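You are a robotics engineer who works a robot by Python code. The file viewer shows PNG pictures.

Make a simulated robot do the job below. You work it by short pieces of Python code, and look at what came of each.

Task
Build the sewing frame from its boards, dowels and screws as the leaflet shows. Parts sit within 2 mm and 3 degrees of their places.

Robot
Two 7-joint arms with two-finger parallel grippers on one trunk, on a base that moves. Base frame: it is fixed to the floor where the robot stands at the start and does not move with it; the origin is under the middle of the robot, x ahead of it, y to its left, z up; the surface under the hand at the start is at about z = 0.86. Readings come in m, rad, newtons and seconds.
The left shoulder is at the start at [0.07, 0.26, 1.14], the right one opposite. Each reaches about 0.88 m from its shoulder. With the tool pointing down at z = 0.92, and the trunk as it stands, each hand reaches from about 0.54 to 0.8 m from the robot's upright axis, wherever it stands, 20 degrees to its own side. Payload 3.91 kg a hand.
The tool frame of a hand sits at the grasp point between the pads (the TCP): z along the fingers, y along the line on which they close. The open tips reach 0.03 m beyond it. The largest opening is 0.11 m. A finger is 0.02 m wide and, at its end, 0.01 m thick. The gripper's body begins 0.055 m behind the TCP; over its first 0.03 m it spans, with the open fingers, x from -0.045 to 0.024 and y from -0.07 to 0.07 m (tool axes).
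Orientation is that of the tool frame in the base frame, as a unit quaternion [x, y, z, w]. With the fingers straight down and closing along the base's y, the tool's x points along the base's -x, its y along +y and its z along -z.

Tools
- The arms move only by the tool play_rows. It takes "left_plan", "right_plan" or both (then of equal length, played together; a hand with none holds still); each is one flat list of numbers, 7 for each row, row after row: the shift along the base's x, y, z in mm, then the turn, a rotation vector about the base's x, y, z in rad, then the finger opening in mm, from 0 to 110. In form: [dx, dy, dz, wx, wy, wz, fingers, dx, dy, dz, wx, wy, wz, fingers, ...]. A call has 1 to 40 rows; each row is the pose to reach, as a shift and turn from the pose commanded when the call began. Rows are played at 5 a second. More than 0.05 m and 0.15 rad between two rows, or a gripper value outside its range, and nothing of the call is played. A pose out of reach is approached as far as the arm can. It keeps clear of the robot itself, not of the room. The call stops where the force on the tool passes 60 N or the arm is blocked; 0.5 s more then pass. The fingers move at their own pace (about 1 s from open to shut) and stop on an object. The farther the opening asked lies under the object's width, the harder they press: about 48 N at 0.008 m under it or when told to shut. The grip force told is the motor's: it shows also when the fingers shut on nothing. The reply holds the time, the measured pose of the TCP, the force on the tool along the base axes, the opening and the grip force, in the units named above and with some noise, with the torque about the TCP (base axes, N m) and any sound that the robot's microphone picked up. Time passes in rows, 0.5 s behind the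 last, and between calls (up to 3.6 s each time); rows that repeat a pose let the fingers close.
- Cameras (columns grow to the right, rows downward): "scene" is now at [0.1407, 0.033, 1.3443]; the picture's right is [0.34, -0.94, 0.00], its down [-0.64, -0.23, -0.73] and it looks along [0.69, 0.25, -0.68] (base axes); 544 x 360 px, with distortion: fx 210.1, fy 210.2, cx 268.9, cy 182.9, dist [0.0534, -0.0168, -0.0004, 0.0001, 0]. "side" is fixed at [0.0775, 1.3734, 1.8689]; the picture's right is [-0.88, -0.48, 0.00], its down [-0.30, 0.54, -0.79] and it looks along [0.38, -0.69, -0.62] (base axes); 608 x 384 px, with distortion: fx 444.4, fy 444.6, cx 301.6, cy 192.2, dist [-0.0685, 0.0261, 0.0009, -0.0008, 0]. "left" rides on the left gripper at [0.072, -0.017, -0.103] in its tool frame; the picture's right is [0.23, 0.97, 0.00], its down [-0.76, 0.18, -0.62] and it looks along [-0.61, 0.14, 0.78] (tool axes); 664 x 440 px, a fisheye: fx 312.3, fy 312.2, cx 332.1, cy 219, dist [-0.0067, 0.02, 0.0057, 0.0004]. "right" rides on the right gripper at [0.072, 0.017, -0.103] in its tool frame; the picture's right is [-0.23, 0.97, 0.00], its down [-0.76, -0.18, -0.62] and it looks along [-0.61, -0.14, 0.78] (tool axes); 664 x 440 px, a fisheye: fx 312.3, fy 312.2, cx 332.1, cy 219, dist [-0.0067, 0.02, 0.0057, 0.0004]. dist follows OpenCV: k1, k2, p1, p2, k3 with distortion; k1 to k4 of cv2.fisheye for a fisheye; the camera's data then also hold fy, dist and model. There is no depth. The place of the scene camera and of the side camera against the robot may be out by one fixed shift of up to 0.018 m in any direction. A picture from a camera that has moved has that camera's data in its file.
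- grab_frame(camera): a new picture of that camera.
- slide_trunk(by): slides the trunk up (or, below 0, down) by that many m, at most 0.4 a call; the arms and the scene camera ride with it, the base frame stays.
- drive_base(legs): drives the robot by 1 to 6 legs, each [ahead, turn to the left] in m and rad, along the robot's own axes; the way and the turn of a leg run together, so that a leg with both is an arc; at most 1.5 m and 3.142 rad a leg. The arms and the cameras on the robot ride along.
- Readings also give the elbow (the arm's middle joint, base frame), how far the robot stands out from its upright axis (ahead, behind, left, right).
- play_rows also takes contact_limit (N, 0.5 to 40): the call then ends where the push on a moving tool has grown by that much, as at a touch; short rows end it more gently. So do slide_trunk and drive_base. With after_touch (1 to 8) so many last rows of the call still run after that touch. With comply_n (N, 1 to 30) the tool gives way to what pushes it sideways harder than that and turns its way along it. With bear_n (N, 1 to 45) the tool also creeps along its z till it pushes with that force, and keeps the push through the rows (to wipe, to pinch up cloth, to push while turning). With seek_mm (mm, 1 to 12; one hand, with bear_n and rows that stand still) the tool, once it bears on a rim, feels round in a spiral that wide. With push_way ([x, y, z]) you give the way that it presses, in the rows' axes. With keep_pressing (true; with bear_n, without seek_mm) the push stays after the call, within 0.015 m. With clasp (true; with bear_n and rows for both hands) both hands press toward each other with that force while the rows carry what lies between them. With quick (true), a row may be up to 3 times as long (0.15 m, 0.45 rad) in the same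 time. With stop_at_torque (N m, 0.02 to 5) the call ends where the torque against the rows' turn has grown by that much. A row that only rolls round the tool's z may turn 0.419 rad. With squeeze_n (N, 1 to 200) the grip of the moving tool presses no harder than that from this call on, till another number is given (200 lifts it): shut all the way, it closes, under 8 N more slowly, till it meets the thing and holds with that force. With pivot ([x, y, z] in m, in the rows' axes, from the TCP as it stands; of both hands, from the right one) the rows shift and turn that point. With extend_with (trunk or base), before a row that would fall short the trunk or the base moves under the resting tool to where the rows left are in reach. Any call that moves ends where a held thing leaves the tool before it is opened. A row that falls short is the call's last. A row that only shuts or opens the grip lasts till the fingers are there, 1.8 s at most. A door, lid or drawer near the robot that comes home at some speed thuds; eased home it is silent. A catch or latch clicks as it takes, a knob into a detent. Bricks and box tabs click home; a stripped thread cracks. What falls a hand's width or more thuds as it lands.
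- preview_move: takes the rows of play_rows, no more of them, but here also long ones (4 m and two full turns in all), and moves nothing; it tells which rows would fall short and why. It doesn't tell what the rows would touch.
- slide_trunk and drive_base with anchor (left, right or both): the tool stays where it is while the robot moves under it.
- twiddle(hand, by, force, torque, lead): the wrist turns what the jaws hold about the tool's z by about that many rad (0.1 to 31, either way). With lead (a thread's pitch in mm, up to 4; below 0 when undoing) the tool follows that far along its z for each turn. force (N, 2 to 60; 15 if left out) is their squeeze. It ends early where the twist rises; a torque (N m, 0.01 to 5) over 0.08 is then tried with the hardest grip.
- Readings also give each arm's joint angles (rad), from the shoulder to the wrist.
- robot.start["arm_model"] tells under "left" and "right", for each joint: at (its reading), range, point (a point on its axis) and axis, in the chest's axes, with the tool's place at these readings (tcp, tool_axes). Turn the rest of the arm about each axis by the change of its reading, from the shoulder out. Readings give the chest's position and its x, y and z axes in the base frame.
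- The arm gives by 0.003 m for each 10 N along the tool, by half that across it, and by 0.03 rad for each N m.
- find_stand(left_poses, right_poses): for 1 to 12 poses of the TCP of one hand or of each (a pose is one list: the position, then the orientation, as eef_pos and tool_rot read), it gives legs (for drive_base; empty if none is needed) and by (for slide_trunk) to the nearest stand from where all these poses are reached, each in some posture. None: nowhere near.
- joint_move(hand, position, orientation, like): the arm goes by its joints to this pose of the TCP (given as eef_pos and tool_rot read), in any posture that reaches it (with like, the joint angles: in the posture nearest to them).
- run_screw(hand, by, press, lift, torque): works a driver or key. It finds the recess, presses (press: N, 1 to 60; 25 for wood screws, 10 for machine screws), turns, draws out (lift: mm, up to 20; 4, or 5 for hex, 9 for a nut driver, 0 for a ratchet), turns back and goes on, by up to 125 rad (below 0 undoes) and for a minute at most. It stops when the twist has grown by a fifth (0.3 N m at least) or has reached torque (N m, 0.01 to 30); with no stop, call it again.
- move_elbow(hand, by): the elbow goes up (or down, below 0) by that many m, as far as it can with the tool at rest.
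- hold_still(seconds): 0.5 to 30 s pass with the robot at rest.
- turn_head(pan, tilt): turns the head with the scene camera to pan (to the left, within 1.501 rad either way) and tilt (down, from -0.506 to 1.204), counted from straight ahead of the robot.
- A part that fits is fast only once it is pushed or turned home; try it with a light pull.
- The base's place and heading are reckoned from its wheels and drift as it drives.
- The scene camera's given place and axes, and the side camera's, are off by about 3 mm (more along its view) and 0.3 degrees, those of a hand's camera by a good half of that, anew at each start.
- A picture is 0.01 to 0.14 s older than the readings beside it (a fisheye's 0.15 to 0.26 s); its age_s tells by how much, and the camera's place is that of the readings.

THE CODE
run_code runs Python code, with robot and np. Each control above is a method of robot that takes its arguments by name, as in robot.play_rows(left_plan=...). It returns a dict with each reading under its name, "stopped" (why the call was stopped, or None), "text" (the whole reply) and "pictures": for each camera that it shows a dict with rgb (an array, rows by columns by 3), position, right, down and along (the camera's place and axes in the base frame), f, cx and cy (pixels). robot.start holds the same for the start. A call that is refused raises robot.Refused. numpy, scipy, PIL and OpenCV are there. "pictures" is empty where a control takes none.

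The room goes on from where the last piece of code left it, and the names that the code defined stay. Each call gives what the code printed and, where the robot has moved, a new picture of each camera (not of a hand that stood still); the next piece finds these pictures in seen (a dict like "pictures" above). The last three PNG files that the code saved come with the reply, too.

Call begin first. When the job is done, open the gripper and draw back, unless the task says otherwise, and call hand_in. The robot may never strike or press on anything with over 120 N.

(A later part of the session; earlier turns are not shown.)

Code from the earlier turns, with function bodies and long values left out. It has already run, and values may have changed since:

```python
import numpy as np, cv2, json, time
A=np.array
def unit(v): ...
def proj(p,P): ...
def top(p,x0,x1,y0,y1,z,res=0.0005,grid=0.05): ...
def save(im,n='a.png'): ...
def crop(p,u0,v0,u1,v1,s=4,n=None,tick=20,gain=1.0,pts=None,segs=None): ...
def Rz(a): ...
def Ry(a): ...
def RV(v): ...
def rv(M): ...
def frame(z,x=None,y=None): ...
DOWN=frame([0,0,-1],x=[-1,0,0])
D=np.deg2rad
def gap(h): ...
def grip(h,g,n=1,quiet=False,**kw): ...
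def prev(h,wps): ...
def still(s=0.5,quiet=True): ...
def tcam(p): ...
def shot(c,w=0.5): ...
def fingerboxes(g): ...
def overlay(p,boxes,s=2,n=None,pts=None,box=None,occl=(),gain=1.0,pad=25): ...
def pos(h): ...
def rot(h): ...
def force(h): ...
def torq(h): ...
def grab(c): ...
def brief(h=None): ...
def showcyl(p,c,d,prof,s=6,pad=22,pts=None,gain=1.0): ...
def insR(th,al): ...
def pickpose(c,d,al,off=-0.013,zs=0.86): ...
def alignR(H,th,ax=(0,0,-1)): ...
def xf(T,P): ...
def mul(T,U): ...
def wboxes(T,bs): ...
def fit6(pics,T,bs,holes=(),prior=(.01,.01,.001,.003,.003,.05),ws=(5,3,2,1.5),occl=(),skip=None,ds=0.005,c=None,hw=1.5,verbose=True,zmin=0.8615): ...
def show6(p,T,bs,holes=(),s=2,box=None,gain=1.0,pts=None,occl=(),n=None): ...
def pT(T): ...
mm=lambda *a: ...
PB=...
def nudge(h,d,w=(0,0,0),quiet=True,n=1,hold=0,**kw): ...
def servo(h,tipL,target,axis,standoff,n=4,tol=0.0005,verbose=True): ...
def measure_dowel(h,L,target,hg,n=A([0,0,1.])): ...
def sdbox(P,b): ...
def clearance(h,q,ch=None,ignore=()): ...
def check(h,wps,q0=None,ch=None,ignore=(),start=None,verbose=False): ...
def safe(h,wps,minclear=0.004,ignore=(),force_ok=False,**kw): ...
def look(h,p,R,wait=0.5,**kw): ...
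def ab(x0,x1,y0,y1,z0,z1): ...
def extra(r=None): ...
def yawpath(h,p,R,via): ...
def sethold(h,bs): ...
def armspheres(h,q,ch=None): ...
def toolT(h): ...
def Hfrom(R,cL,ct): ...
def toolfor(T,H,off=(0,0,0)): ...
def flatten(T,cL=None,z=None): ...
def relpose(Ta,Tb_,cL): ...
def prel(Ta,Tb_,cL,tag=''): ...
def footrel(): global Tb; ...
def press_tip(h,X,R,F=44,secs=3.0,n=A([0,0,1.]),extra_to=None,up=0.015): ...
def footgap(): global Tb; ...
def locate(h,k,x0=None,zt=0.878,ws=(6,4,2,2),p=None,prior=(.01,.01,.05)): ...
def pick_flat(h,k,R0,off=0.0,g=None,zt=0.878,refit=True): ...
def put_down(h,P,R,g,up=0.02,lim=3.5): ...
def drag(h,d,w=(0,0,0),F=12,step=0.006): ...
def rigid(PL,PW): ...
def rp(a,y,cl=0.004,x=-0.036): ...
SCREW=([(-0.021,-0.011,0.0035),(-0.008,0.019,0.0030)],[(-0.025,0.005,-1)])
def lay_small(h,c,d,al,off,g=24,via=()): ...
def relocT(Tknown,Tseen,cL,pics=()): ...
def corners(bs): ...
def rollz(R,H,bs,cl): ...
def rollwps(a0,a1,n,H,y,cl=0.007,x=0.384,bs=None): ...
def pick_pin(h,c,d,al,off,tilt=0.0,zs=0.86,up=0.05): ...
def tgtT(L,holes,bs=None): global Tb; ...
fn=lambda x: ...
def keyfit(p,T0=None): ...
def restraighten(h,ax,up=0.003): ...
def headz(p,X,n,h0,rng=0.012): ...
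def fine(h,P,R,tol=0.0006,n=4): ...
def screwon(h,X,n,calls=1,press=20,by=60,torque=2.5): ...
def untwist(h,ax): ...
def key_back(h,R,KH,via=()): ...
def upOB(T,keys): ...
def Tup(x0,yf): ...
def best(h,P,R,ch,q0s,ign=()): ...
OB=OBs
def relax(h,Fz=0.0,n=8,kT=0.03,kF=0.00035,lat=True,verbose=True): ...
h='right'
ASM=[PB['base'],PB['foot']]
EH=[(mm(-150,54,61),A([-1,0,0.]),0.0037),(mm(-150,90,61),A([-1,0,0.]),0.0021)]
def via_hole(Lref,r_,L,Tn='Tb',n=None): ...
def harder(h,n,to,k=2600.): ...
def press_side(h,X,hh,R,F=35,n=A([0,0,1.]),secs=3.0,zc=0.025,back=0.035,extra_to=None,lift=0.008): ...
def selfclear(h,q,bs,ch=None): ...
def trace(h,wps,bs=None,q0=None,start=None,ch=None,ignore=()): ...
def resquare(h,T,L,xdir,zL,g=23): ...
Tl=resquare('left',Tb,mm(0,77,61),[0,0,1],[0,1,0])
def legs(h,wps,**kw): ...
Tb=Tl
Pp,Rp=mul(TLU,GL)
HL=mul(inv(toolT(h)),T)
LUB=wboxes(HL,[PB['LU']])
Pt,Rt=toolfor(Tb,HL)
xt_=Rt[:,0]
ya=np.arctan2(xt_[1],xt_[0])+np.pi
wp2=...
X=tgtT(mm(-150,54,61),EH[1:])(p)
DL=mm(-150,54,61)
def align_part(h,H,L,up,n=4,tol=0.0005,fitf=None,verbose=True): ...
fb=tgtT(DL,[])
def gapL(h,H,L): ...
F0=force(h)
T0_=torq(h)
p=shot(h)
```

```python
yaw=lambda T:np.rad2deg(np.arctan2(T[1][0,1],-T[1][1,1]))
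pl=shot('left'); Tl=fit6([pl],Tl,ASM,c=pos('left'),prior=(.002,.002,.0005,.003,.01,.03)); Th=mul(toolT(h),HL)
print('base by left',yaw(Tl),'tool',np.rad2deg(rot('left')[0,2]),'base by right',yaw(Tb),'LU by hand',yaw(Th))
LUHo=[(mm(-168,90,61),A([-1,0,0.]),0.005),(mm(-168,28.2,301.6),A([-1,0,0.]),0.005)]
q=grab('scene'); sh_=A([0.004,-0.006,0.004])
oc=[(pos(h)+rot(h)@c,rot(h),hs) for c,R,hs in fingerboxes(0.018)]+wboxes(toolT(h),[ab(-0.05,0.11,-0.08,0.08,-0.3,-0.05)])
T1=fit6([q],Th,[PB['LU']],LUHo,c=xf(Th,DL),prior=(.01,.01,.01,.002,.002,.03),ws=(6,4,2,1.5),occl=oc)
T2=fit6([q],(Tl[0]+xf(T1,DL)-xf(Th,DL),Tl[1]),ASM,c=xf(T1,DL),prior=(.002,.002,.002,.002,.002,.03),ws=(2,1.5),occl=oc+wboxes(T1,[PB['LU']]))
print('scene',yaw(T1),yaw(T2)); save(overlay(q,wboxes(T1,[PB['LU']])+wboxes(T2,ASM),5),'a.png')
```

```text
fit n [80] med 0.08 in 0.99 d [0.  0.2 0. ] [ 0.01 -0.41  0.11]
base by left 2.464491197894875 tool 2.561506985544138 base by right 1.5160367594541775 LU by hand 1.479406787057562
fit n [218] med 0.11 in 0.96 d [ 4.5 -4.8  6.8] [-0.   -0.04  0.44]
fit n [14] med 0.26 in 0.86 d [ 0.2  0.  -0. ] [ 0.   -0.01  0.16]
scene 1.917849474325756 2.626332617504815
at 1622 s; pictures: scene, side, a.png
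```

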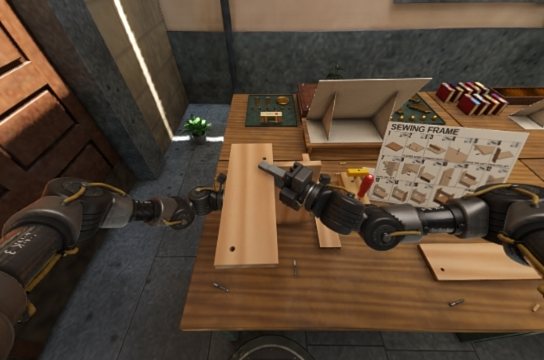

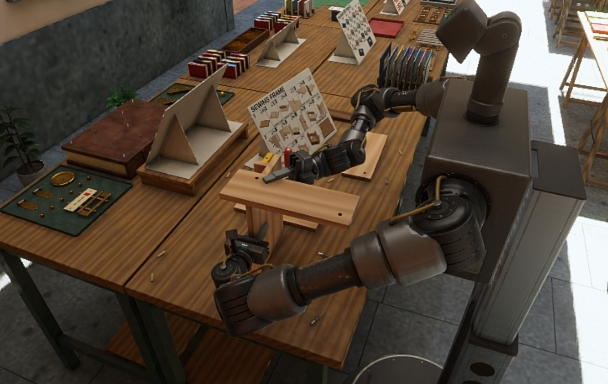

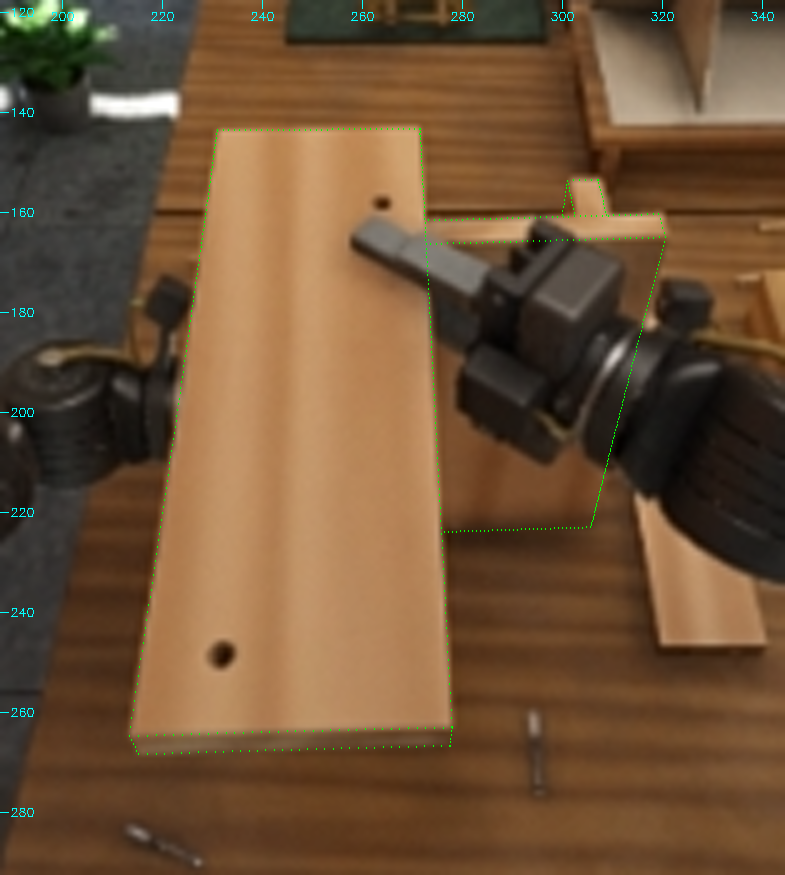

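```python
def turn_about(h,c,w,n=3,d=(0,0,0)):
    w=A(w,float); return nudge(h,A(d,float)+(RV(w)-np.eye(3))@(pos(h)-c),w,n=n,hold=1)
Tb=(Tl[0]+xf(Tb,DL)-xf(Tl,DL),Tl[1]); Tb=flatten(Tb,DL)
turn_about(h,xf(Tb,DL),[0,0,D(0.85)]); still(0.5); print(yaw(mul(toolT(h),HL)),np.round(force(h)-F0,1),np.round(torq(h)-T0_,2))
for i in range(10):
    f=force(h)-F0; r_=xf(Tb,DL)-pos(h); ex=torq(h)-T0_-np.cross(r_,f)
    Th=mul(toolT(h),HL); w=rv(Tb[1]@Th[1].T)*A([1,1,0])
    nudge(h,[0,0,-0.0018],-0.03*np.cross(r_,[0,0,2.5])*0.7+np.clip(ex*0.012,-0.008,0.008)*A([1,1,0]),n=2); still(0.5)
    print(gapL(h,HL,DL),np.round(force(h)-F0,1),'exT',np.round(ex,2),'tilt',np.round(np.rad2deg(w),2),gap(h),'L',np.round(force('left'),1)); extra()
    if (force(h)-F0)[2]>27: break
p=shot(h); crop(p,290,20,450,180,5,'a.png');
```

```text
2.3249607317982646 [-0.9 -0.2  7.6] [ 0.2  -0.17 -0.05]
[-1.2 -0.1  3.1] [-0.4  0.3  8.9] exT [-0.18  0.13 -0.09] tilt [-0.61  0.53  0.  ] 0.0177 L [3.  1.  0.4]
[ 0.1 -0.4  2.7] [-1.6 -1.8 11.5] exT [-0.23  0.16 -0.03] tilt [-0.61  0.53  0.  ] 0.0177 L [3.2 1.3 0.2]
[-0.5  0.4  0.7] [-0.5 -1.2 13.2] exT [-0.19  0.24  0.01] tilt [-0.46  0.47  0.  ] 0.0177 L [0.8 1.4 0. ]
[-0.5 -0.6 -0.1] [-0.4 -0.6 15.5] exT [-0.14  0.26 -0.02] tilt [-0.22  0.2   0.  ] 0.0177 L [-0.5  0.9 -0.4]
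[-1.2 -0.1 -0. ] [-0.3 -0.8 17.9] exT [-0.23  0.39  0.16] tilt [-0.29  0.23 -0.  ] 0.0177 L [-2.5  0.4 -0.6]
[-1.1 -0.3  0.3] [-0.4 -0.6 20.3] exT [-0.31  0.36 -0.07] tilt [-0.2   0.02 -0.  ] 0.0177 L [-1.9  0.4 -0.9]
[-1.4 -0.4  0.3] [-0.9 -2.5 24.1] exT [-0.47  0.28  0.25] tilt [ 0.07 -0.17  0.  ] 0.0177 L [-1.   0.9 -1.5]
[-1.9 -0.4 -1.3] [-0.7 -0.4 27.3] exT [-0.51  0.44  0.22] tilt [ 0.03 -0.07  0.  ] 0.0177 L [-0.8  0.4 -1.2]
at 1634 s; pictures: scene, right, left, side, a.png
```

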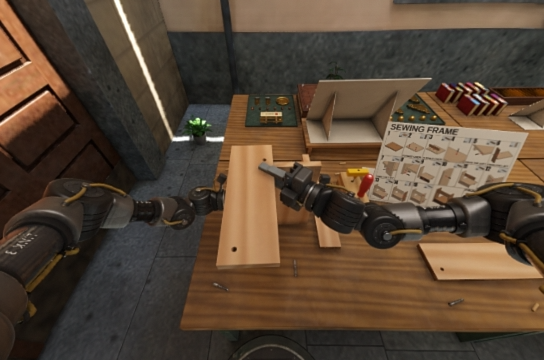

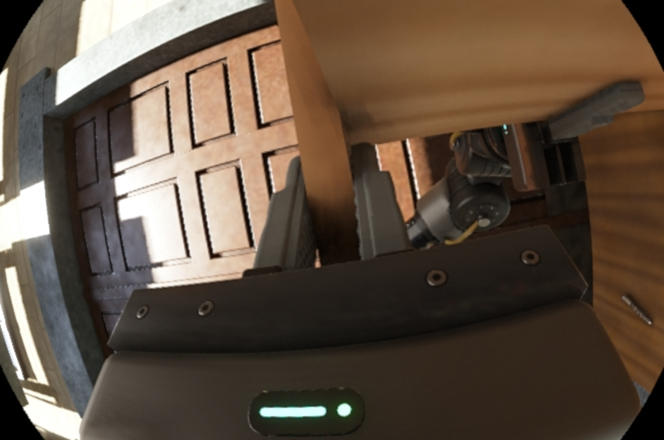

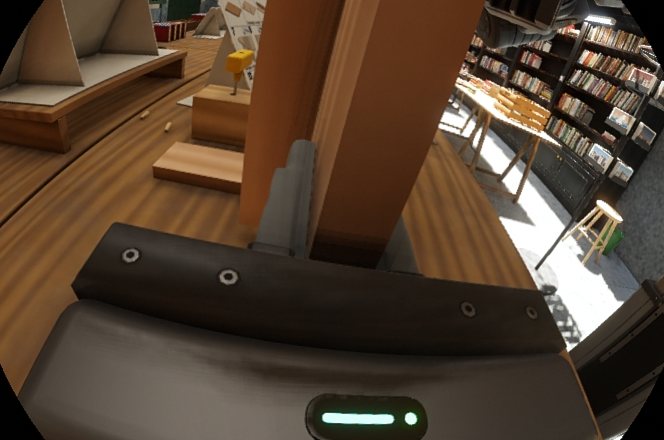

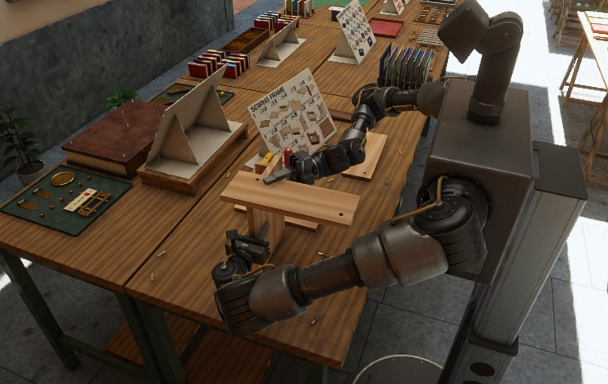

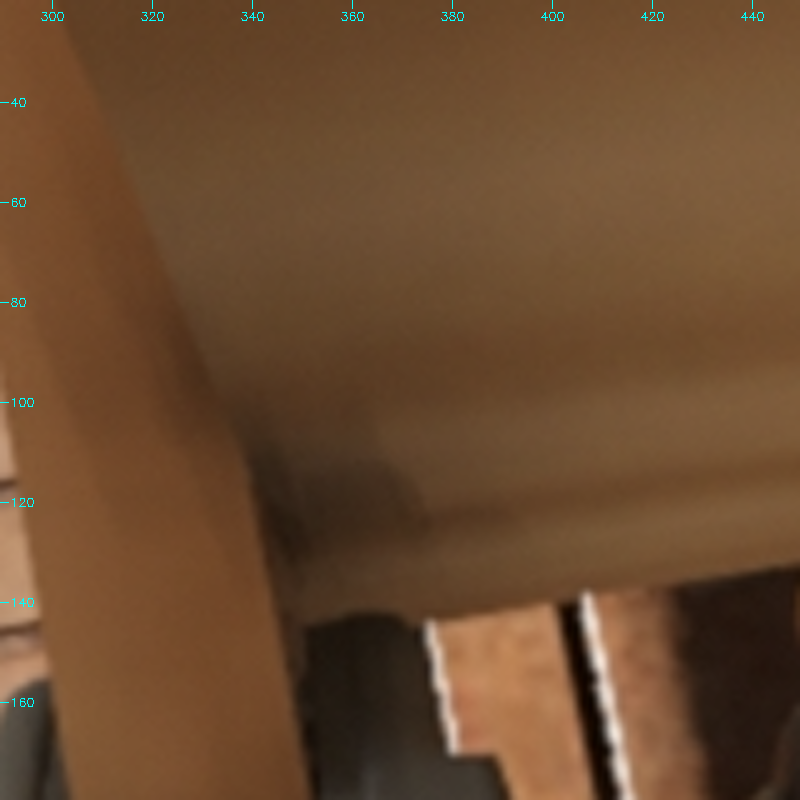

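```python
for i in range(8):
    still(0.5); f=force(h); t=torq(h)
    if abs(f[2])<1.5: break
    r_=xf(Tb,DL)-pos(h); k=np.clip(f[2],-6,8)
    nudge(h,[0,0,k*0.00055],0.03*np.cross(r_,[0,0,k])*0.7,n=2)
brief()
grip(h,25,3); still(1.0); brief(); p=shot(h); crop(p,250,0,450,260,4,'a.png');
```

```text
left p [ 0.3159 -0.2148  1.0101] z [ 0.038 -0.999  0.007] x [0.005 0.007 1.   ] gap 0.0179 47.6 F [-3.3  0.5 -0.5] T [-0.07  0.11 -0.05] j [ 1.13  0.43 -2.15  1.23  0.73  0.68 -1.75]
right p [ 0.2737 -0.242   1.1683] z [ 0.584  0.812 -0.009] x [ 0.812 -0.584 -0.008] gap 0.0177 48.2 F [ 1.8  0.1 -0.1] T [ 0.54 -0.51 -0.04] j [ 1.11  0.6  -1.8   2.14  0.55 -0.48 -0.65]
right p [ 0.275  -0.2421  1.1677] z [ 0.586  0.81  -0.029] x [ 0.81  -0.586 -0.009] gap 0.0248 0.1 F [ 0.2 -0.1 -0.4] T [ 0.01 -0.02  0.01] j [ 1.12  0.6  -1.8   2.14  0.53 -0.5  -0.64]
left p [ 0.3164 -0.2162  1.0109] z [ 0.044 -0.999  0.012] x [-0.017  0.012  1.   ] gap 0.0179 48.2 F [0.5 0.8 0.5] T [-0.82 -0.68  0.32] j [ 1.13  0.43 -2.15  1.22  0.74  0.68 -1.77]
right p [ 0.2751 -0.2419  1.1678] z [ 0.586  0.81  -0.029] x [ 0.81  -0.586 -0.009] gap 0.0248 0.1 F [0.  0.1 0.1] T [ 0.02 -0.03  0.01] j [ 1.12  0.6  -1.8   2.14  0.53 -0.5  -0.64]
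at 1642 s; pictures: scene, right, left, side, a.png
```

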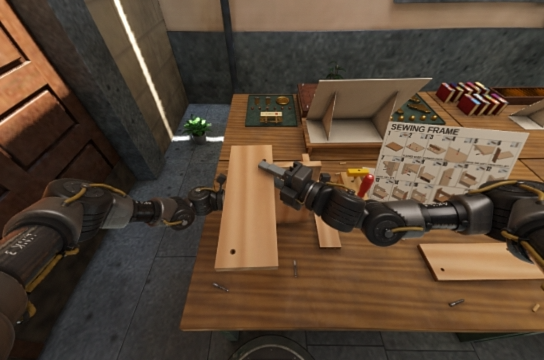

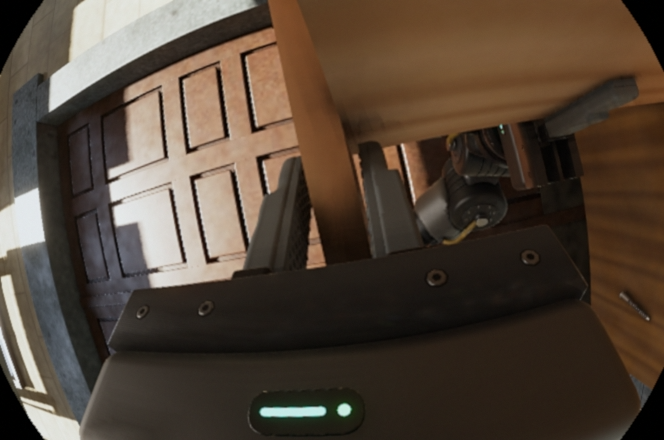

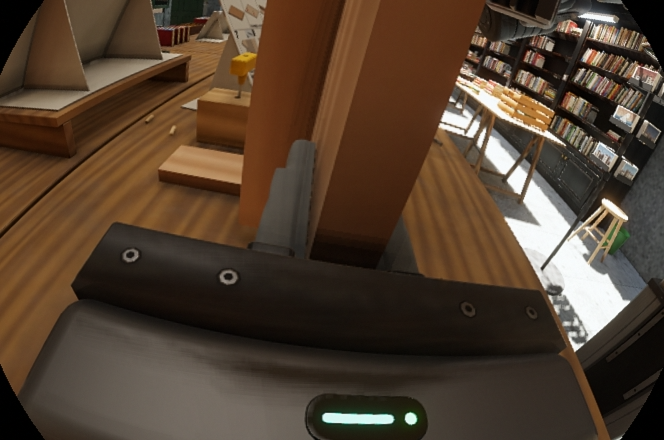

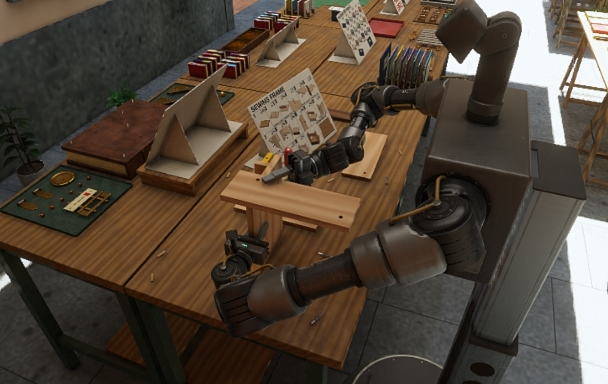

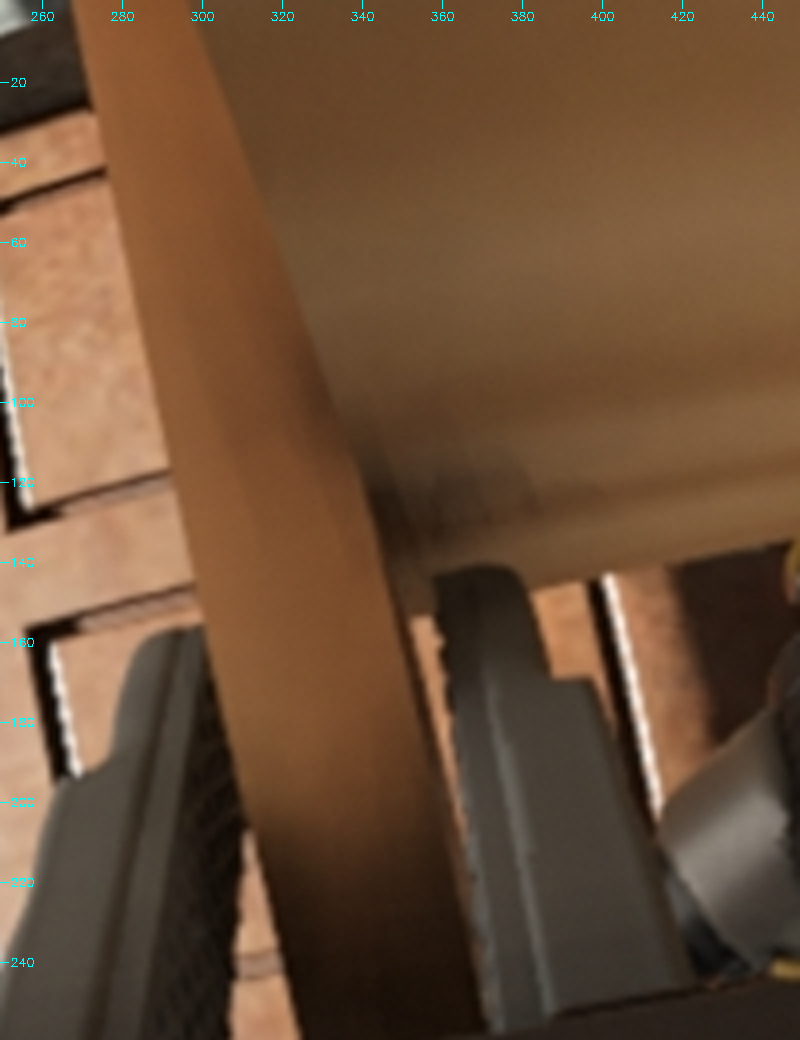

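```python
grip(h,36,1,quiet=True); sethold(h,None); nudge(h,-rot(h)[:,2]*0.06,n=5)
LREF=(pos('left').copy(),frame(rot('left')[:,2]*A([1,1,0]),x=[0,0,1]))
def keep(h='left',ref=None,n=2,verbose=False):
    P,R=ref or LREF
    for i in range(n):
        w=rv(R@rot(h).T); e=(P-pos(h))*A([1,1,0])
        if np.linalg.norm(w)<0.005 and np.linalg.norm(e)<0.0018: break
        nudge(h,e*0.6,w,n=2,hold=1)
    if verbose: brief(h)
keep(verbose=True); upOB(Tb,('base','foot','LU'))
legs(h,[(pos(h)+A([0,-0.01,0.10]),rot(h)),(A([0.30,-0.33,1.29]),RV(-rot(h)[:,0]*0.8)@rot(h)),(A([0.30,-0.30,1.27]),Rz(2.6)@DOWN)])
ps_=[]
for P,a in (((0.30,-0.30,1.27),2.6),((0.255,-0.245,1.235),np.pi-0.2)):
    p=look(h,A(P),Rz(a)@DOWN,g=90); ps_.append(p)
    T1=fit6([p],Tb,[PB['LU']],LUHo,c=xf(Tb,DL),prior=(.004,.004,.002,.01,.01,.03),ws=(5,3,2,1.5))
    T2=fit6([p],Tb,ASM,c=xf(Tb,DL),prior=(.004,.004,.002,.01,.01,.03),ws=(5,3,2,1.5),occl=wboxes(T1,[PB['LU']])); prel(T2,T1,DL,'LU vs base')
save(overlay(ps_[0],wboxes(T1,[PB['LU']])+wboxes(T2,ASM),2),'a.png'); uv=proj(p,xf(T1,LUHo[0][0])); crop(p,uv[0]-25,uv[1]-25,uv[0]+25,uv[1]+25,12,'b.png',tick=10,gain=2,pts=[uv,proj(p,xf(T1,mm(-150,90,61)))]);
```

```text
left p [ 0.3177 -0.2148  1.01  ] z [ 0.051 -0.999 -0.002] x [-0.    -0.002  1.   ] gap 0.0178 47.8 F [ 3.4 -0.2  0.2] T [-1.2  -1.04  0.76] j [ 1.14  0.44 -2.15  1.24  0.72  0.66 -1.77]
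fit n [113] med 0.09 in 1.00 d [0.9 0.1 0.6] [ 0.22 -0.2  -0.93]
fit n [93] med 0.11 in 0.94 d [1.  0.3 0.4] [-0.06  0.09  0.02]
LU vs base off [-0.1  -0.17  0.24] turn deg [ 0.29 -0.29 -0.95]
fit n [109] med 0.13 in 0.91 d [0.9 0.9 0.5] [ 0.13 -0.14 -1.1 ]
fit n [14] med 0.09 in 1.00 d [0.9 0.  0.1] [-0.01  0.    0.1 ]
LU vs base off [-0.03  0.82  0.36] turn deg [ 0.14 -0.14 -1.2 ]
at 1657 s; pictures: scene, right, left, side, a.png, b.png
```

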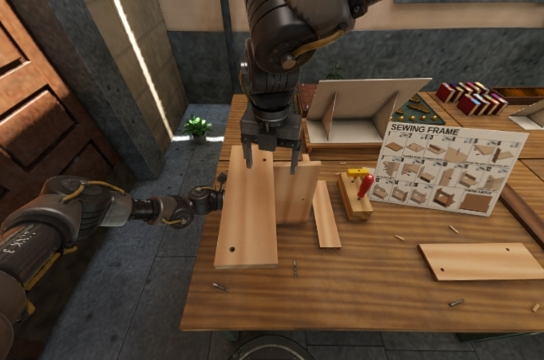

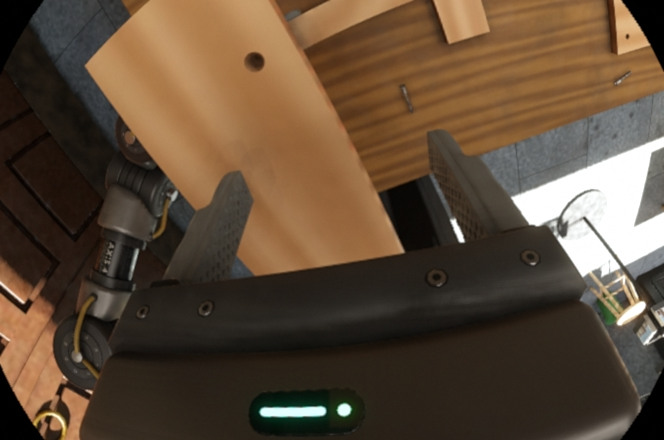

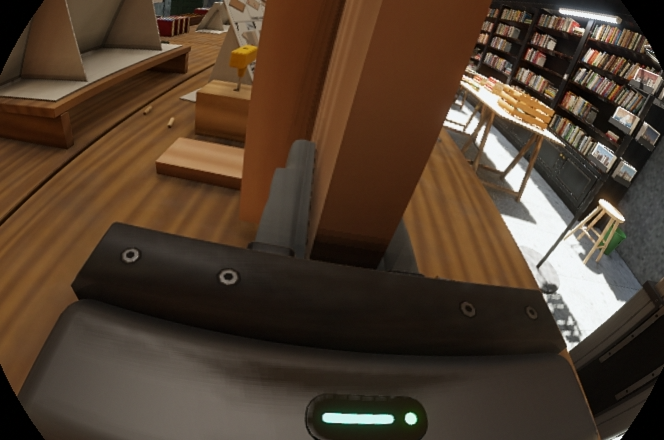

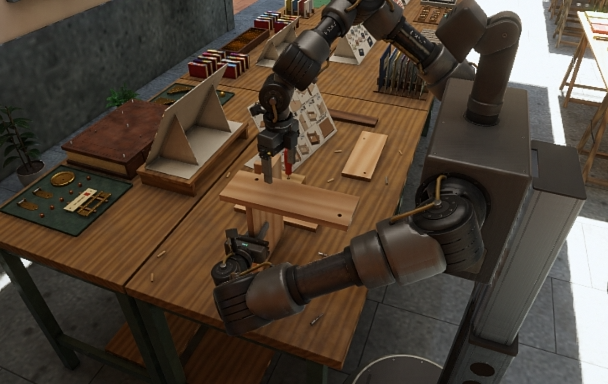

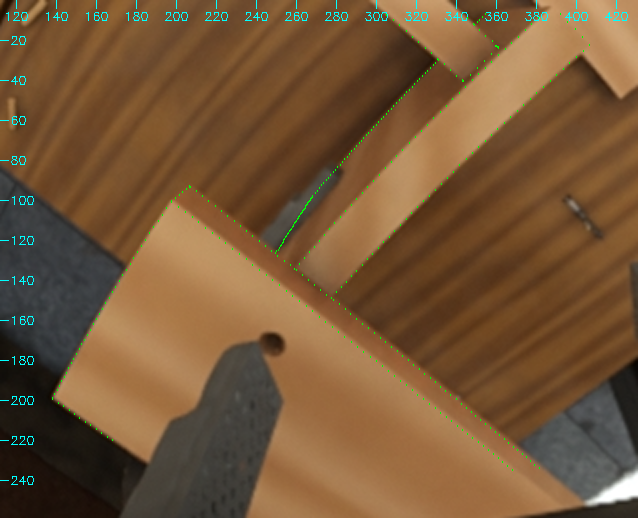

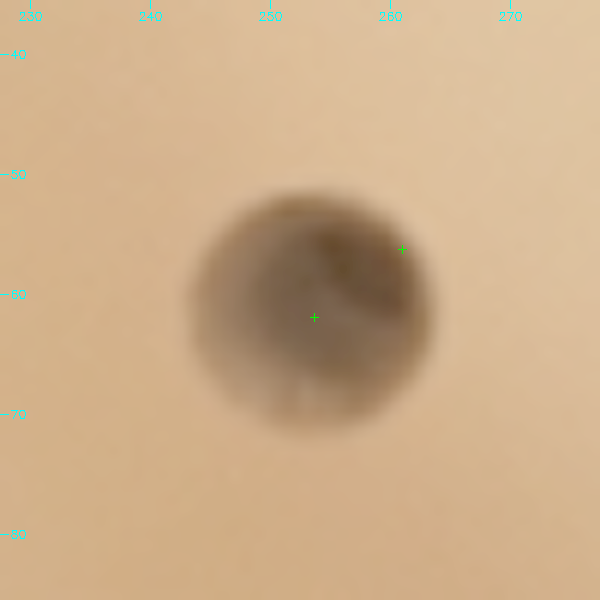

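```python
p=ps_[0]
def LUvsBase(p,T0,verbose=True,occl=()):
    T1=fit6([p],T0,[PB['LU']],LUHo,c=xf(T0,DL),prior=(.004,.004,.002,.01,.01,.03),ws=(5,3,2,1.5),verbose=verbose,occl=occl)
    T2=fit6([p],T0,ASM,c=xf(T0,DL),prior=(.004,.004,.002,.01,.01,.03),ws=(5,3,2,1.5),occl=wboxes(T1,[PB['LU']])+list(occl),verbose=verbose); d,w=prel(T2,T1,DL,'LU vs base'); return T1,T2,w
T1,T2,w=LUvsBase(p,Tb); Tb=T2; upOB(Tb,('base','foot')); OB['LU']=wboxes(T1,[PB['LU']])
for Z in (300,250,200):
  for a in (np.pi,np.pi/2,1.5*np.pi):
    P=xf(T1,mm(-159-22,-14,Z)); print(Z,round(a,2),np.round(P,3),check(h,[(P+A([0,0,0.05]),Rz(a)@DOWN),(P,Rz(a)@DOWN)]),prev(h,[(P,Rz(a)@DOWN)])[:60])
```

```text
fit n [113] med 0.09 in 1.00 d [0.9 0.1 0.6] [ 0.22 -0.2  -0.93]
fit n [93] med 0.11 in 0.94 d [1.  0.3 0.4] [-0.06  0.09  0.02]
LU vs base off [-0.1  -0.17  0.24] turn deg [ 0.29 -0.29 -0.95]
300 3.14 [ 0.074 -0.131  1.19 ] {'clear': 0.068, 'part': 'body', 'what': 'LU', 'err': 0.0, 'elbow': 1.578, 'q': array([ 2.28, -0.37, -1.84,  1.91, -0.83,  0.45,  0.8 ]), 'tight': [(2, 0.03)]} every row is in reach
300 1.57 [ 0.074 -0.131  1.19 ] {'clear': 0.068, 'part': 'body', 'what': 'LU', 'err': 0.0, 'elbow': 1.542, 'q': array([ 2.14, -0.35, -1.71,  1.89, -1.07,  0.4 ,  2.31]), 'tight': [(2, 0.05)]} every row is in reach
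300 4.71 [ 0.074 -0.131  1.19 ] {'clear': 0.068, 'part': 'body', 'what': 'LU', 'err': 0.0, 'elbow': 1.593, 'q': array([ 2.36, -0.39, -1.9 ,  1.92, -0.7 ,  0.47, -0.74]), 'tight': [(2, 0.01)]} every row is in reach
250 3.14 [ 0.124 -0.129  1.191] {'clear': 0.068, 'part': 'body', 'what': 'LU', 'err': 0.0, 'elbow': 1.57, 'q': array([ 2.25, -0.35, -1.92,  1.79, -0.84,  0.5 ,  0.65]), 'tight': [(2, 0.05)]} every row is in reach
250 1.57 [ 0.124 -0.129  1.191] {'clear': 0.068, 'part': 'body', 'what': 'LU', 'err': 0.0, 'elbow': 1.534, 'q': array([ 2.11, -0.32, -1.77,  1.76, -1.1 ,  0.43,  2.14]), 'tight': []} every row is in reach
250 4.71 [ 0.124 -0.129  1.191] {'clear': 0.068, 'part': 'body', 'what': 'LU', 'err': 0.0, 'elbow': 1.592, 'q': array([ 2.37, -0.39, -2.04,  1.81, -0.62,  0.54, -0.85]), 'tight': [(2, 0.01)]} every row is in reach
200 3.14 [ 0.174 -0.128  1.191] {'clear': 0.068, 'part': 'body', 'what': 'LU', 'err': 0.0, 'elbow': 1.561, 'q': array([ 2.23, -0.35, -2.01,  1.64, -0.84,  0.56,  0.5 ]), 'tight': [(2, 0.05)]} every row is in reach
200 1.57 [ 0.174 -0.128  1.191] {'clear': 0.068, 'part': 'body', 'what': 'LU', 'err': 0.0, 'elbow': 1.525, 'q': array([ 2.08, -0.31, -1.83,  1.6 , -1.13,  0.47,  1.96]), 'tight': []} every row is in reach
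200 4.71 [ 0.174 -0.128  1.191] {'clear': 0.068, 'part': 'body', 'what': 'LU', 'err': 0.0, 'elbow': 1.581, 'q': array([ 2.32, -0.39, -2.13,  1.67, -0.62,  0.61, -0.98]), 'tight': [(2, 0.01)]} every row is in reach
at 1659 s; pictures: scene, side
```

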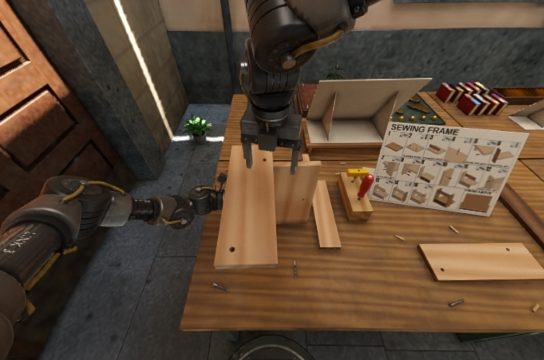

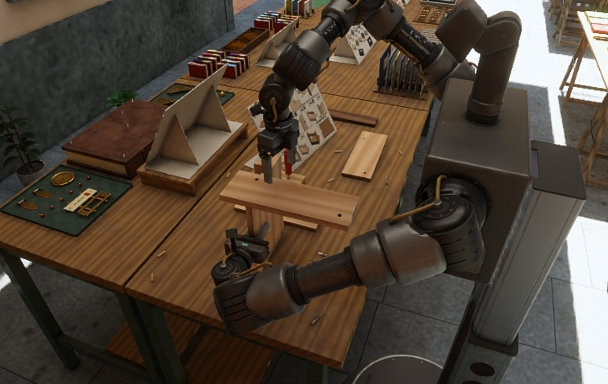

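```python
def nudgeLU(T1,over,side=-1,Z=270):
    n=T1[1][:,1]*(-side); Rr=frame([0,0,-1],x=-T1[1][:,2]); Ye=0 if side<0 else 112
    Pc=xf(T1,mm(-159-24,Ye,Z))-n*0.010
    safe(h,[(Pc-n*0.012+A([0,0,0.045]),Rr)],g=0,quiet=True); safe(h,[(Pc-n*0.008,Rr)],quiet=True,step=0.01,contact_limit=3); fine(h,Pc-n*0.004,Rr,n=2)
    k=int(np.ceil((over+0.004)/0.0012))
    for i in range(k):
        nudge(h,n*(over+0.004)/k); still(0.5); print(round((pos(h)-Pc)@n*1000,1),np.round(force(h),1),round(rot('left')[0,2],4),end=' | ')
    nudge(h,-n*(over+0.008),n=4); nudge(h,[0,0,0.05],n=3); print()
nudgeLU(T1,0.0040)
keep()
p=look(h,A((0.29,-0.30,1.26)),Rz(2.6)@DOWN,g=90); T1,T2,w=LUvsBase(p,Tb); Tb=T2
```

```text
(elbow [ 0.12 -0.36  1.57] model [ 0.1  -0.35  1.6 ] [(2, 0.07)] )
-2.0 [-0.  -0.1  0.2] 0.0436 | -1.5 [ 0.1  0.2 -0.2] 0.0458 | -0.4 [-0.3  0.6  0.3] 0.0436 | 0.6 [-0.3  0.5 -0. ] 0.0456 | 1.3 [-0.1  0.5  0.1] 0.0467 | 3.1 [-0.4  0.3 -0.2] 0.0456 | 4.8 [-0.2  0.  -0.1] 0.0467 | 
fit n [107] med 0.10 in 0.99 d [0.  2.  0.7] [ 0.21 -0.3   0.52]
fit n [90] med 0.10 in 0.84 d [0.2 2.4 0.3] [-0.06  0.61  0.27]
LU vs base off [-0.16 -0.36  0.5 ] turn deg [ 0.27 -0.91  0.24]
at 1684 s; pictures: scene, right, left, side
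```

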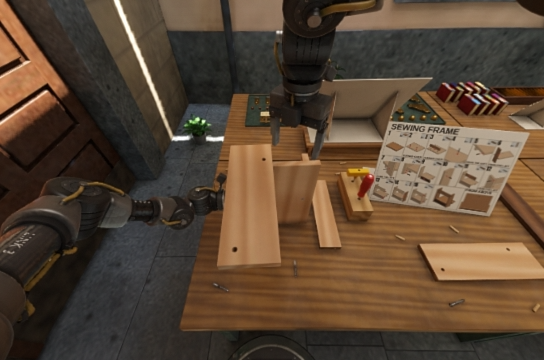

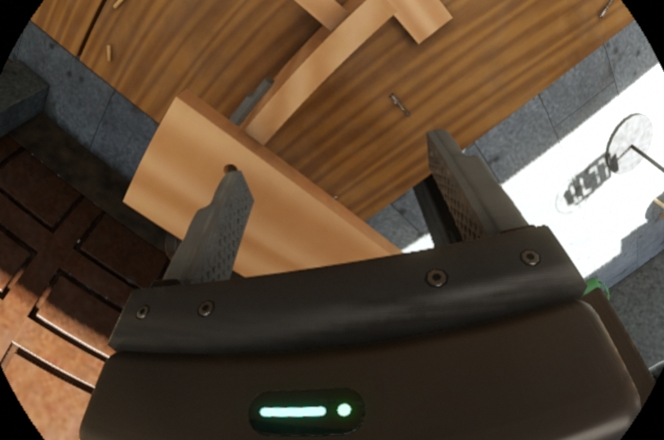

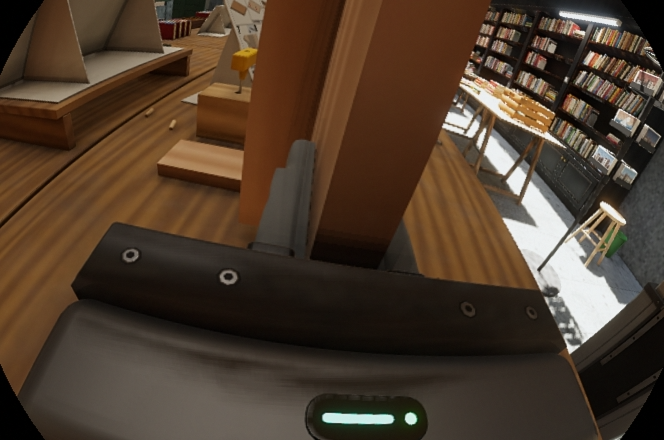

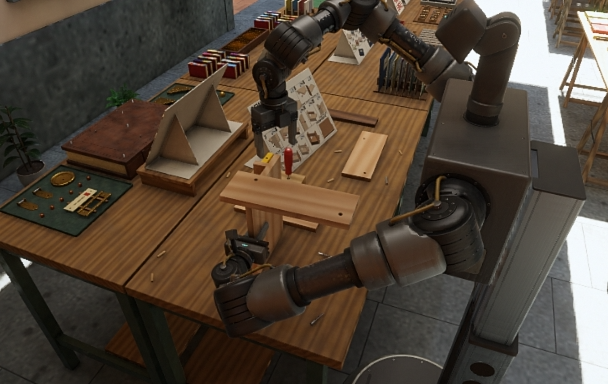

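```python
upOB(Tb,('base','foot','LU'))
legs(h,[(A([0.26,-0.50,1.25]),Rz(np.pi)@DOWN),(A([0.14,-0.72,1.05]),Rz(1.4*np.pi)@DOWN)],g=28)
P,R=pickpose(A([0.065,-0.775,0.864]),unit([0,-1,0.]),D(15),-0.019)
p=look(h,P+A([0,0.008,0.04]),R); brief(h)
save(top(p,0.025,0.105,-0.815,-0.735,0.8642,0.0001,0.01),'b.png')
```

```text
right p [ 0.0637 -0.7488  0.9332] z [ 0.002 -0.26  -0.966] x [ 0.001  0.966 -0.26 ] gap 0.0282 0.0 F [-0.2  0.2 -0.1] T [ 0.02 -0.01 -0.03] j [ 1.48  1.25 -2.22  2.17 -1.17 -0.59 -2.23]
at 1692 s; pictures: scene, right, left, side, b.png
```

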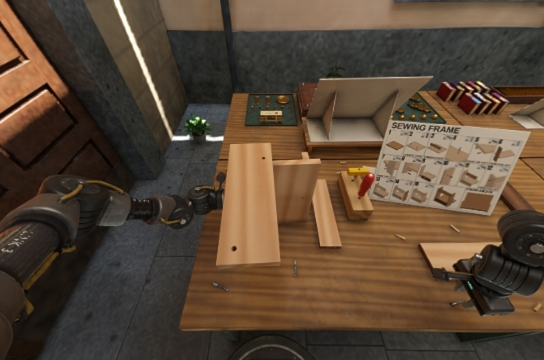

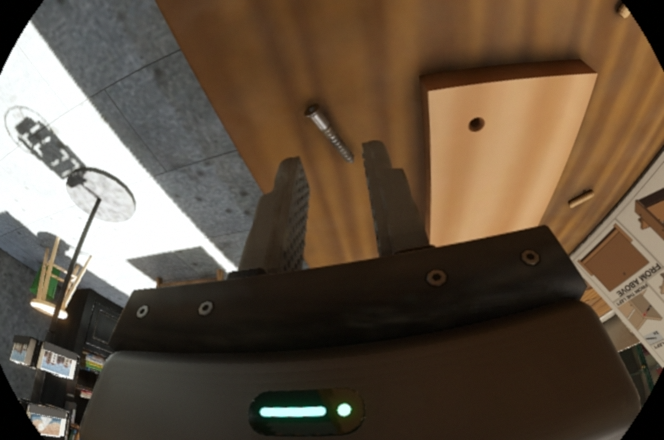

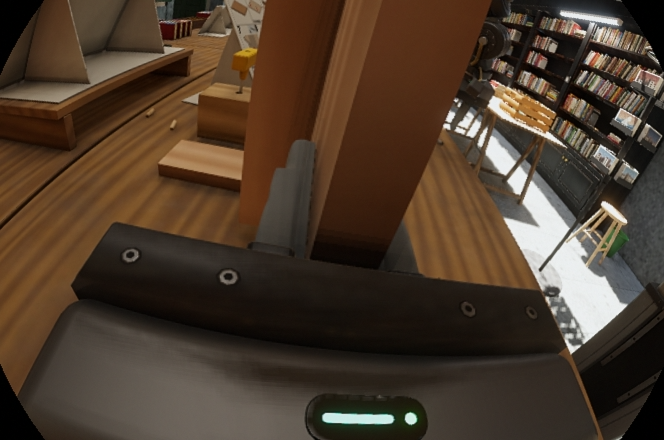

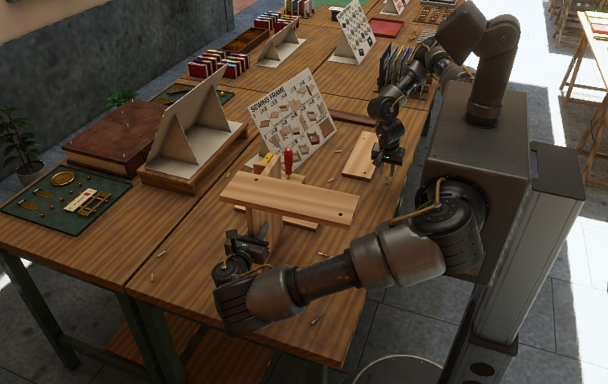

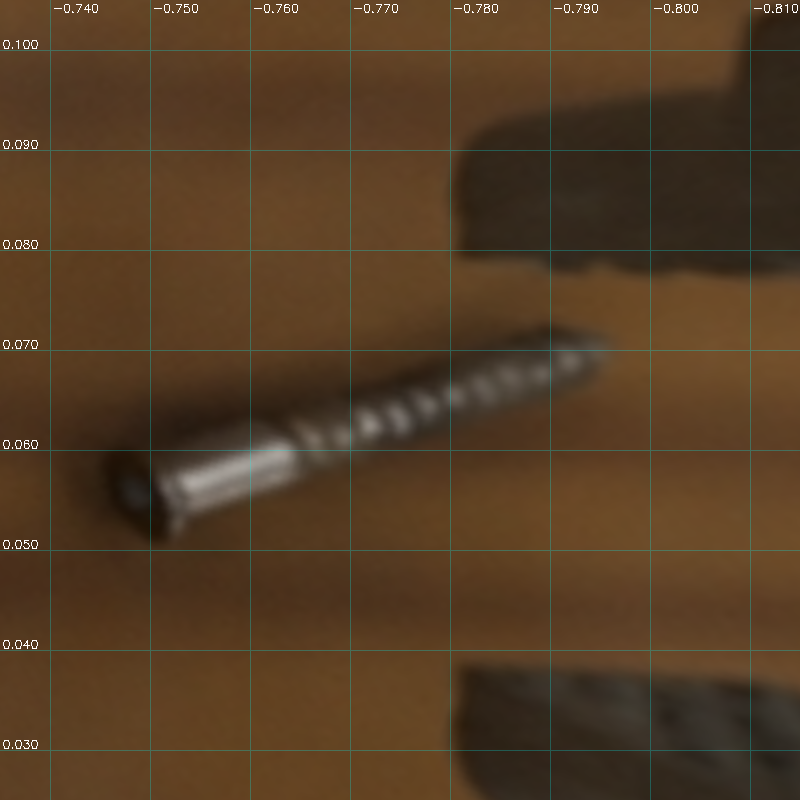

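```python
def screw_from(hd,tip):
    hd=A(list(hd)+[0.8638]); tip=A(list(tip)+[0.8638]); d=unit(tip-hd); return hd+d*0.0245,d
def hold_screw(h,H):
    p=shot(h); tp=tcam(p); c=A([H[0][0],0,H[0][2]]); d=unit([H[1][0],0,H[1][2]])
    hz,sc=headz(tp,c-d*0.025,-d,0.0,0.003); print('head shift %.1f score %.0f'%(hz*1000,sc))
    return (c,d),showcyl(tp,c,d,SCREW,s=7,gain=1.5,pts=[c-d*0.025,c+d*0.025])
c,d=screw_from((0.0556,-0.7484),(0.0703,-0.7963)); P,R=pickpose(c,d,D(15),-0.019)
safe(h,[(P+A([0,0,0.02]),R)],quiet=True)
H=pick_pin(h,c,d,D(15),-0.019,tilt=D(2.6)); HS,im=hold_screw(h,H); save(im,'a.png'); print(HS); tipL=HS[0]+HS[1]*0.025
SL=mm(-168,90,61); X=xf(Tb,SL); R=alignR(HS,0.9); P=X-R@tipL; dh=unit(R[:,2]*A([1,1,0]))
wp=[(A([0.14,-0.70,1.06]),Rz(1.45*np.pi)@DOWN),(A([0.24,-0.52,1.25]),Rz(np.pi+0.9)@DOWN),(A([0.28,-0.34,1.28]),insR(0.9,D(55))),(P-dh*0.06+A([0,0,0.015]),R)]
trace(h,wp+[(P+A([0,0,0.01]),R),(P-A([0,0,0.023]),R)]); legs(h,wp); keep()
p=shot(h); T1=fit6([p],Tb,[PB['LU']],LUHo,c=X,prior=(.004,.004,.002,.01,.01,.03)); show6(p,T1,[PB['LU']],LUHo,n='b.png');
```

```text
touch [ 0.   0.9 -1.5] True [-0.5  0.4  0. ]
gap 0.0055 [ 0.  -0.   0.4]
head shift 2.1 score 12
(array([-0.0103,  0.    ,  0.0306]), array([-0.9534,  0.    ,  0.3016]))
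[ 0.14 -0.7   1.06] [ 1.74  1.29 -1.9   2.2  -1.41 -0.06 -2.08] e0.000 m0.06 elb1.33 0.136 body RU | self 9.000 
[ 0.24 -0.52  1.25] [ 2.16  0.68 -1.86  2.02 -1.46  0.44 -1.16] e0.000 m0.01 elb1.38 0.170 body red | self 9.000 
[ 0.28 -0.34  1.28] [ 2.02  0.58 -1.64  2.13 -1.05  0.01 -0.82] e0.000 m0.07 elb1.50 0.153 body base | self 9.000 
[ 0.264 -0.293  1.237] [ 1.41  0.74 -1.51  2.37 -0.36 -0.73 -1.45] e0.000 m0.14 elb1.31 0.065 body LU | self 9.000 
[ 0.301 -0.246  1.232] [ 1.41  0.59 -1.51  2.2  -0.35 -0.72 -1.47] e0.000 m0.20 elb1.30 0.038 body LU | self 9.000 
[ 0.301 -0.246  1.199] [ 1.3   0.6  -1.52  2.17 -0.25 -0.72 -1.63] e0.000 m0.33 elb1.27 0.011 body LU | self 9.000 
fit n [130] med 0.13 in 0.95 d [-0.2  0.8 -1.4] [ 0.86 -0.82  0.04]
at 1712 s; pictures: scene, right, left, side, a.png, b.png
```

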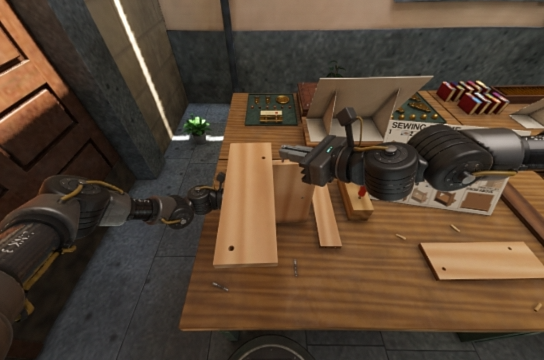

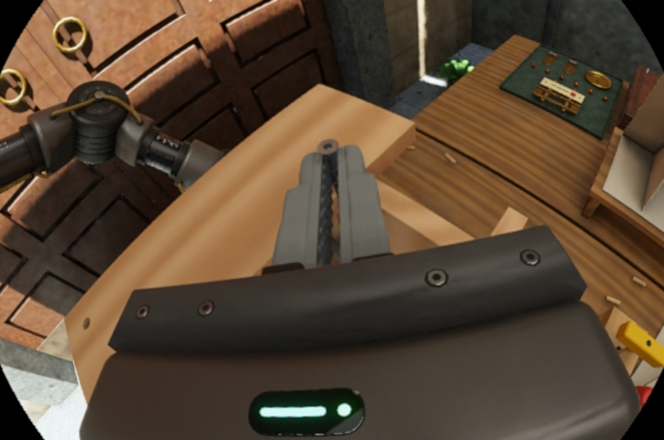

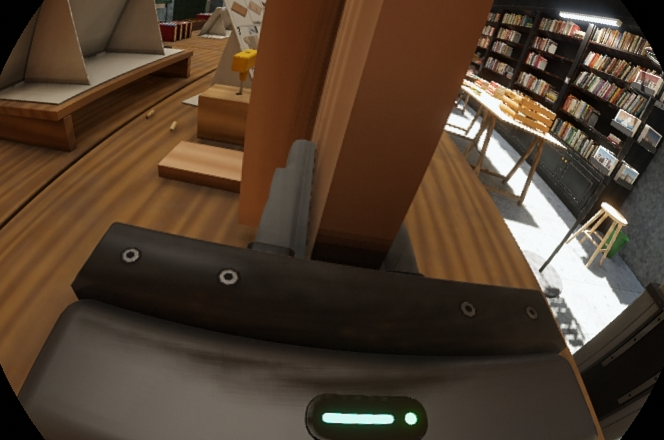

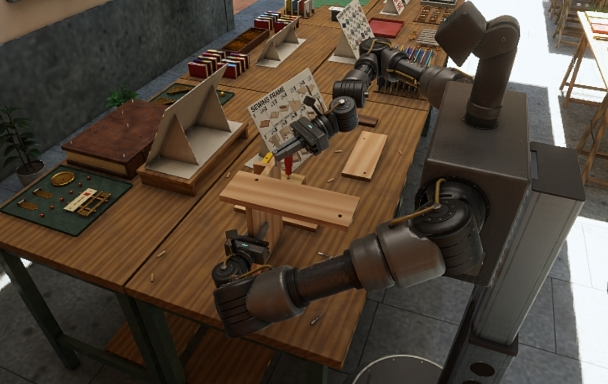

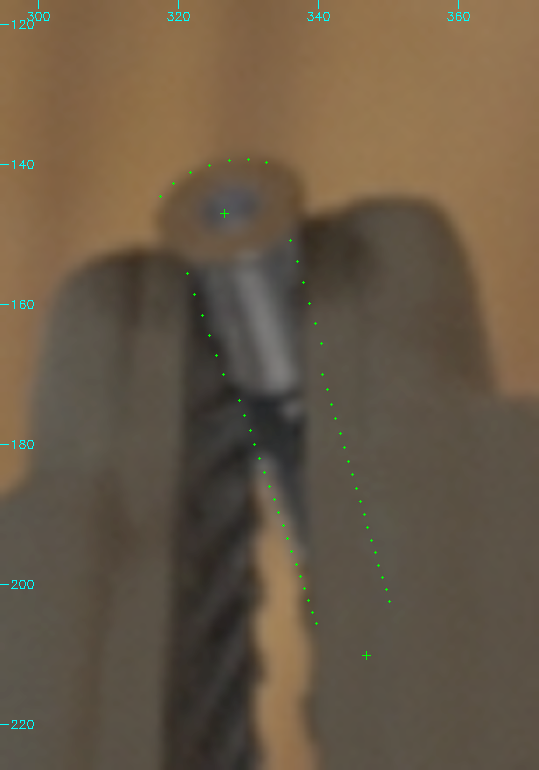

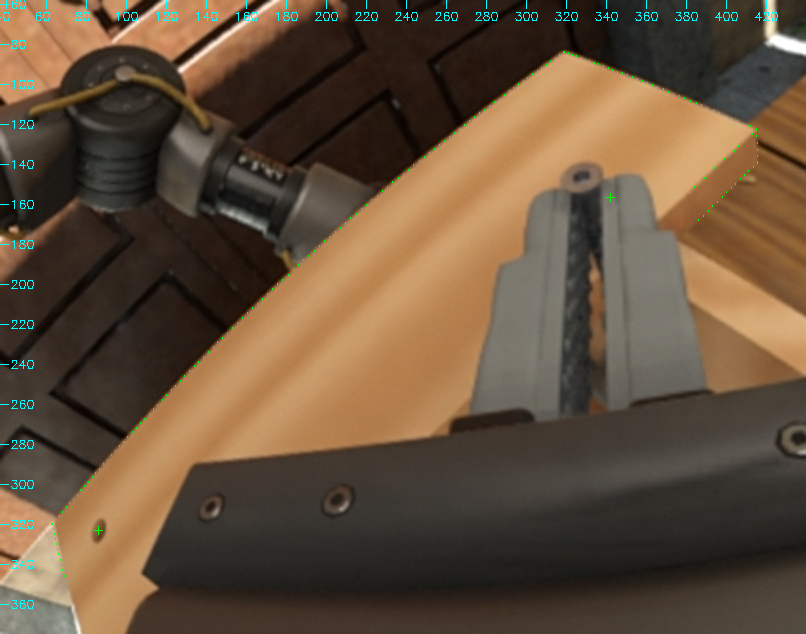

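```python
print(pT(T1)); print(pT(Tb)); brief('left')
def tgtLU(L):
    def f(p):
        global T1
        T1=fit6([p],T1,[PB['LU']],LUHo,c=xf(T1,L),prior=(.004,.004,.001,.005,.005,.02)); return xf(T1,L)
    return f
X=xf(T1,SL); P=X-R@tipL; safe(h,[(P+A([0,0,0.010]),R)],quiet=True,step=0.015)
p,X,e=servo(h,tipL,tgtLU(SL),[0,0,-1],0.005,n=3,tol=0.0006)
for i in range(3):
    r=nudge(h,[0,0,-0.028 if i==0 else -0.007],n=14 if i==0 else 7,contact_limit=3.5); still(0.5); t_=xf(toolT(h),tipL)-X; print(np.round(t_*1000,1),np.round(force(h),1),bool(r['stopped'])); 
    if t_[2]<-0.0205 or force(h)[2]>3: break
keep(verbose=True)
```

```text
o [ 0.374  -0.1298  1.0101] X [ 0.0022  0.0128 -0.9999] Y [ 0.0489 -0.9987 -0.0126] Z [-0.9988 -0.0488 -0.0028]
o [ 0.3719 -0.1332  1.0093] X [-0.0122 -0.0022 -0.9999] Y [ 0.0482 -0.9988  0.0016] Z [-0.9988 -0.0482  0.0123]
left p [ 0.3178 -0.2147  1.0082] z [ 0.052 -0.999  0.007] x [-0.003  0.007  1.   ] gap 0.0178 48.6 F [4.1 0.7 0.9] T [ 0.88 -0.76  0.09] j [ 1.15  0.44 -2.16  1.26  0.73  0.65 -1.76]
fit n [90] med 0.10 in 1.00 d [-0.2 -0.4 -0.3] [-0.15  0.13 -0.58]
  err [-0.13 -0.42 -4.41]
fit n [97] med 0.07 in 0.99 d [ 0.2 -0.4  0.3] [-0.02  0.05 -0.18]
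  err [-0.71  0.36  0.63]
fit n [95] med 0.09 in 1.00 d [0.6 0.6 0.4] [ 0.03 -0.01  0.12]
  err [-0.08 -0.03 -0.43]
[ -0.7  -0.2 -19.6] [-0.8  0.   0. ] True
[ -1.8  -0.4 -20.7] [-0.7  0.2  0.7] True
left p [ 0.3164 -0.2154  1.0095] z [ 0.046 -0.999  0.005] x [-0.001  0.005  1.   ] gap 0.0181 47.9 F [-2.5 -2.2  0.5] T [-1.17 -0.25 -0.16] j [ 1.12  0.43 -2.15  1.22  0.74  0.67 -1.76]
at 1726 s; pictures: scene, right, left, side
```

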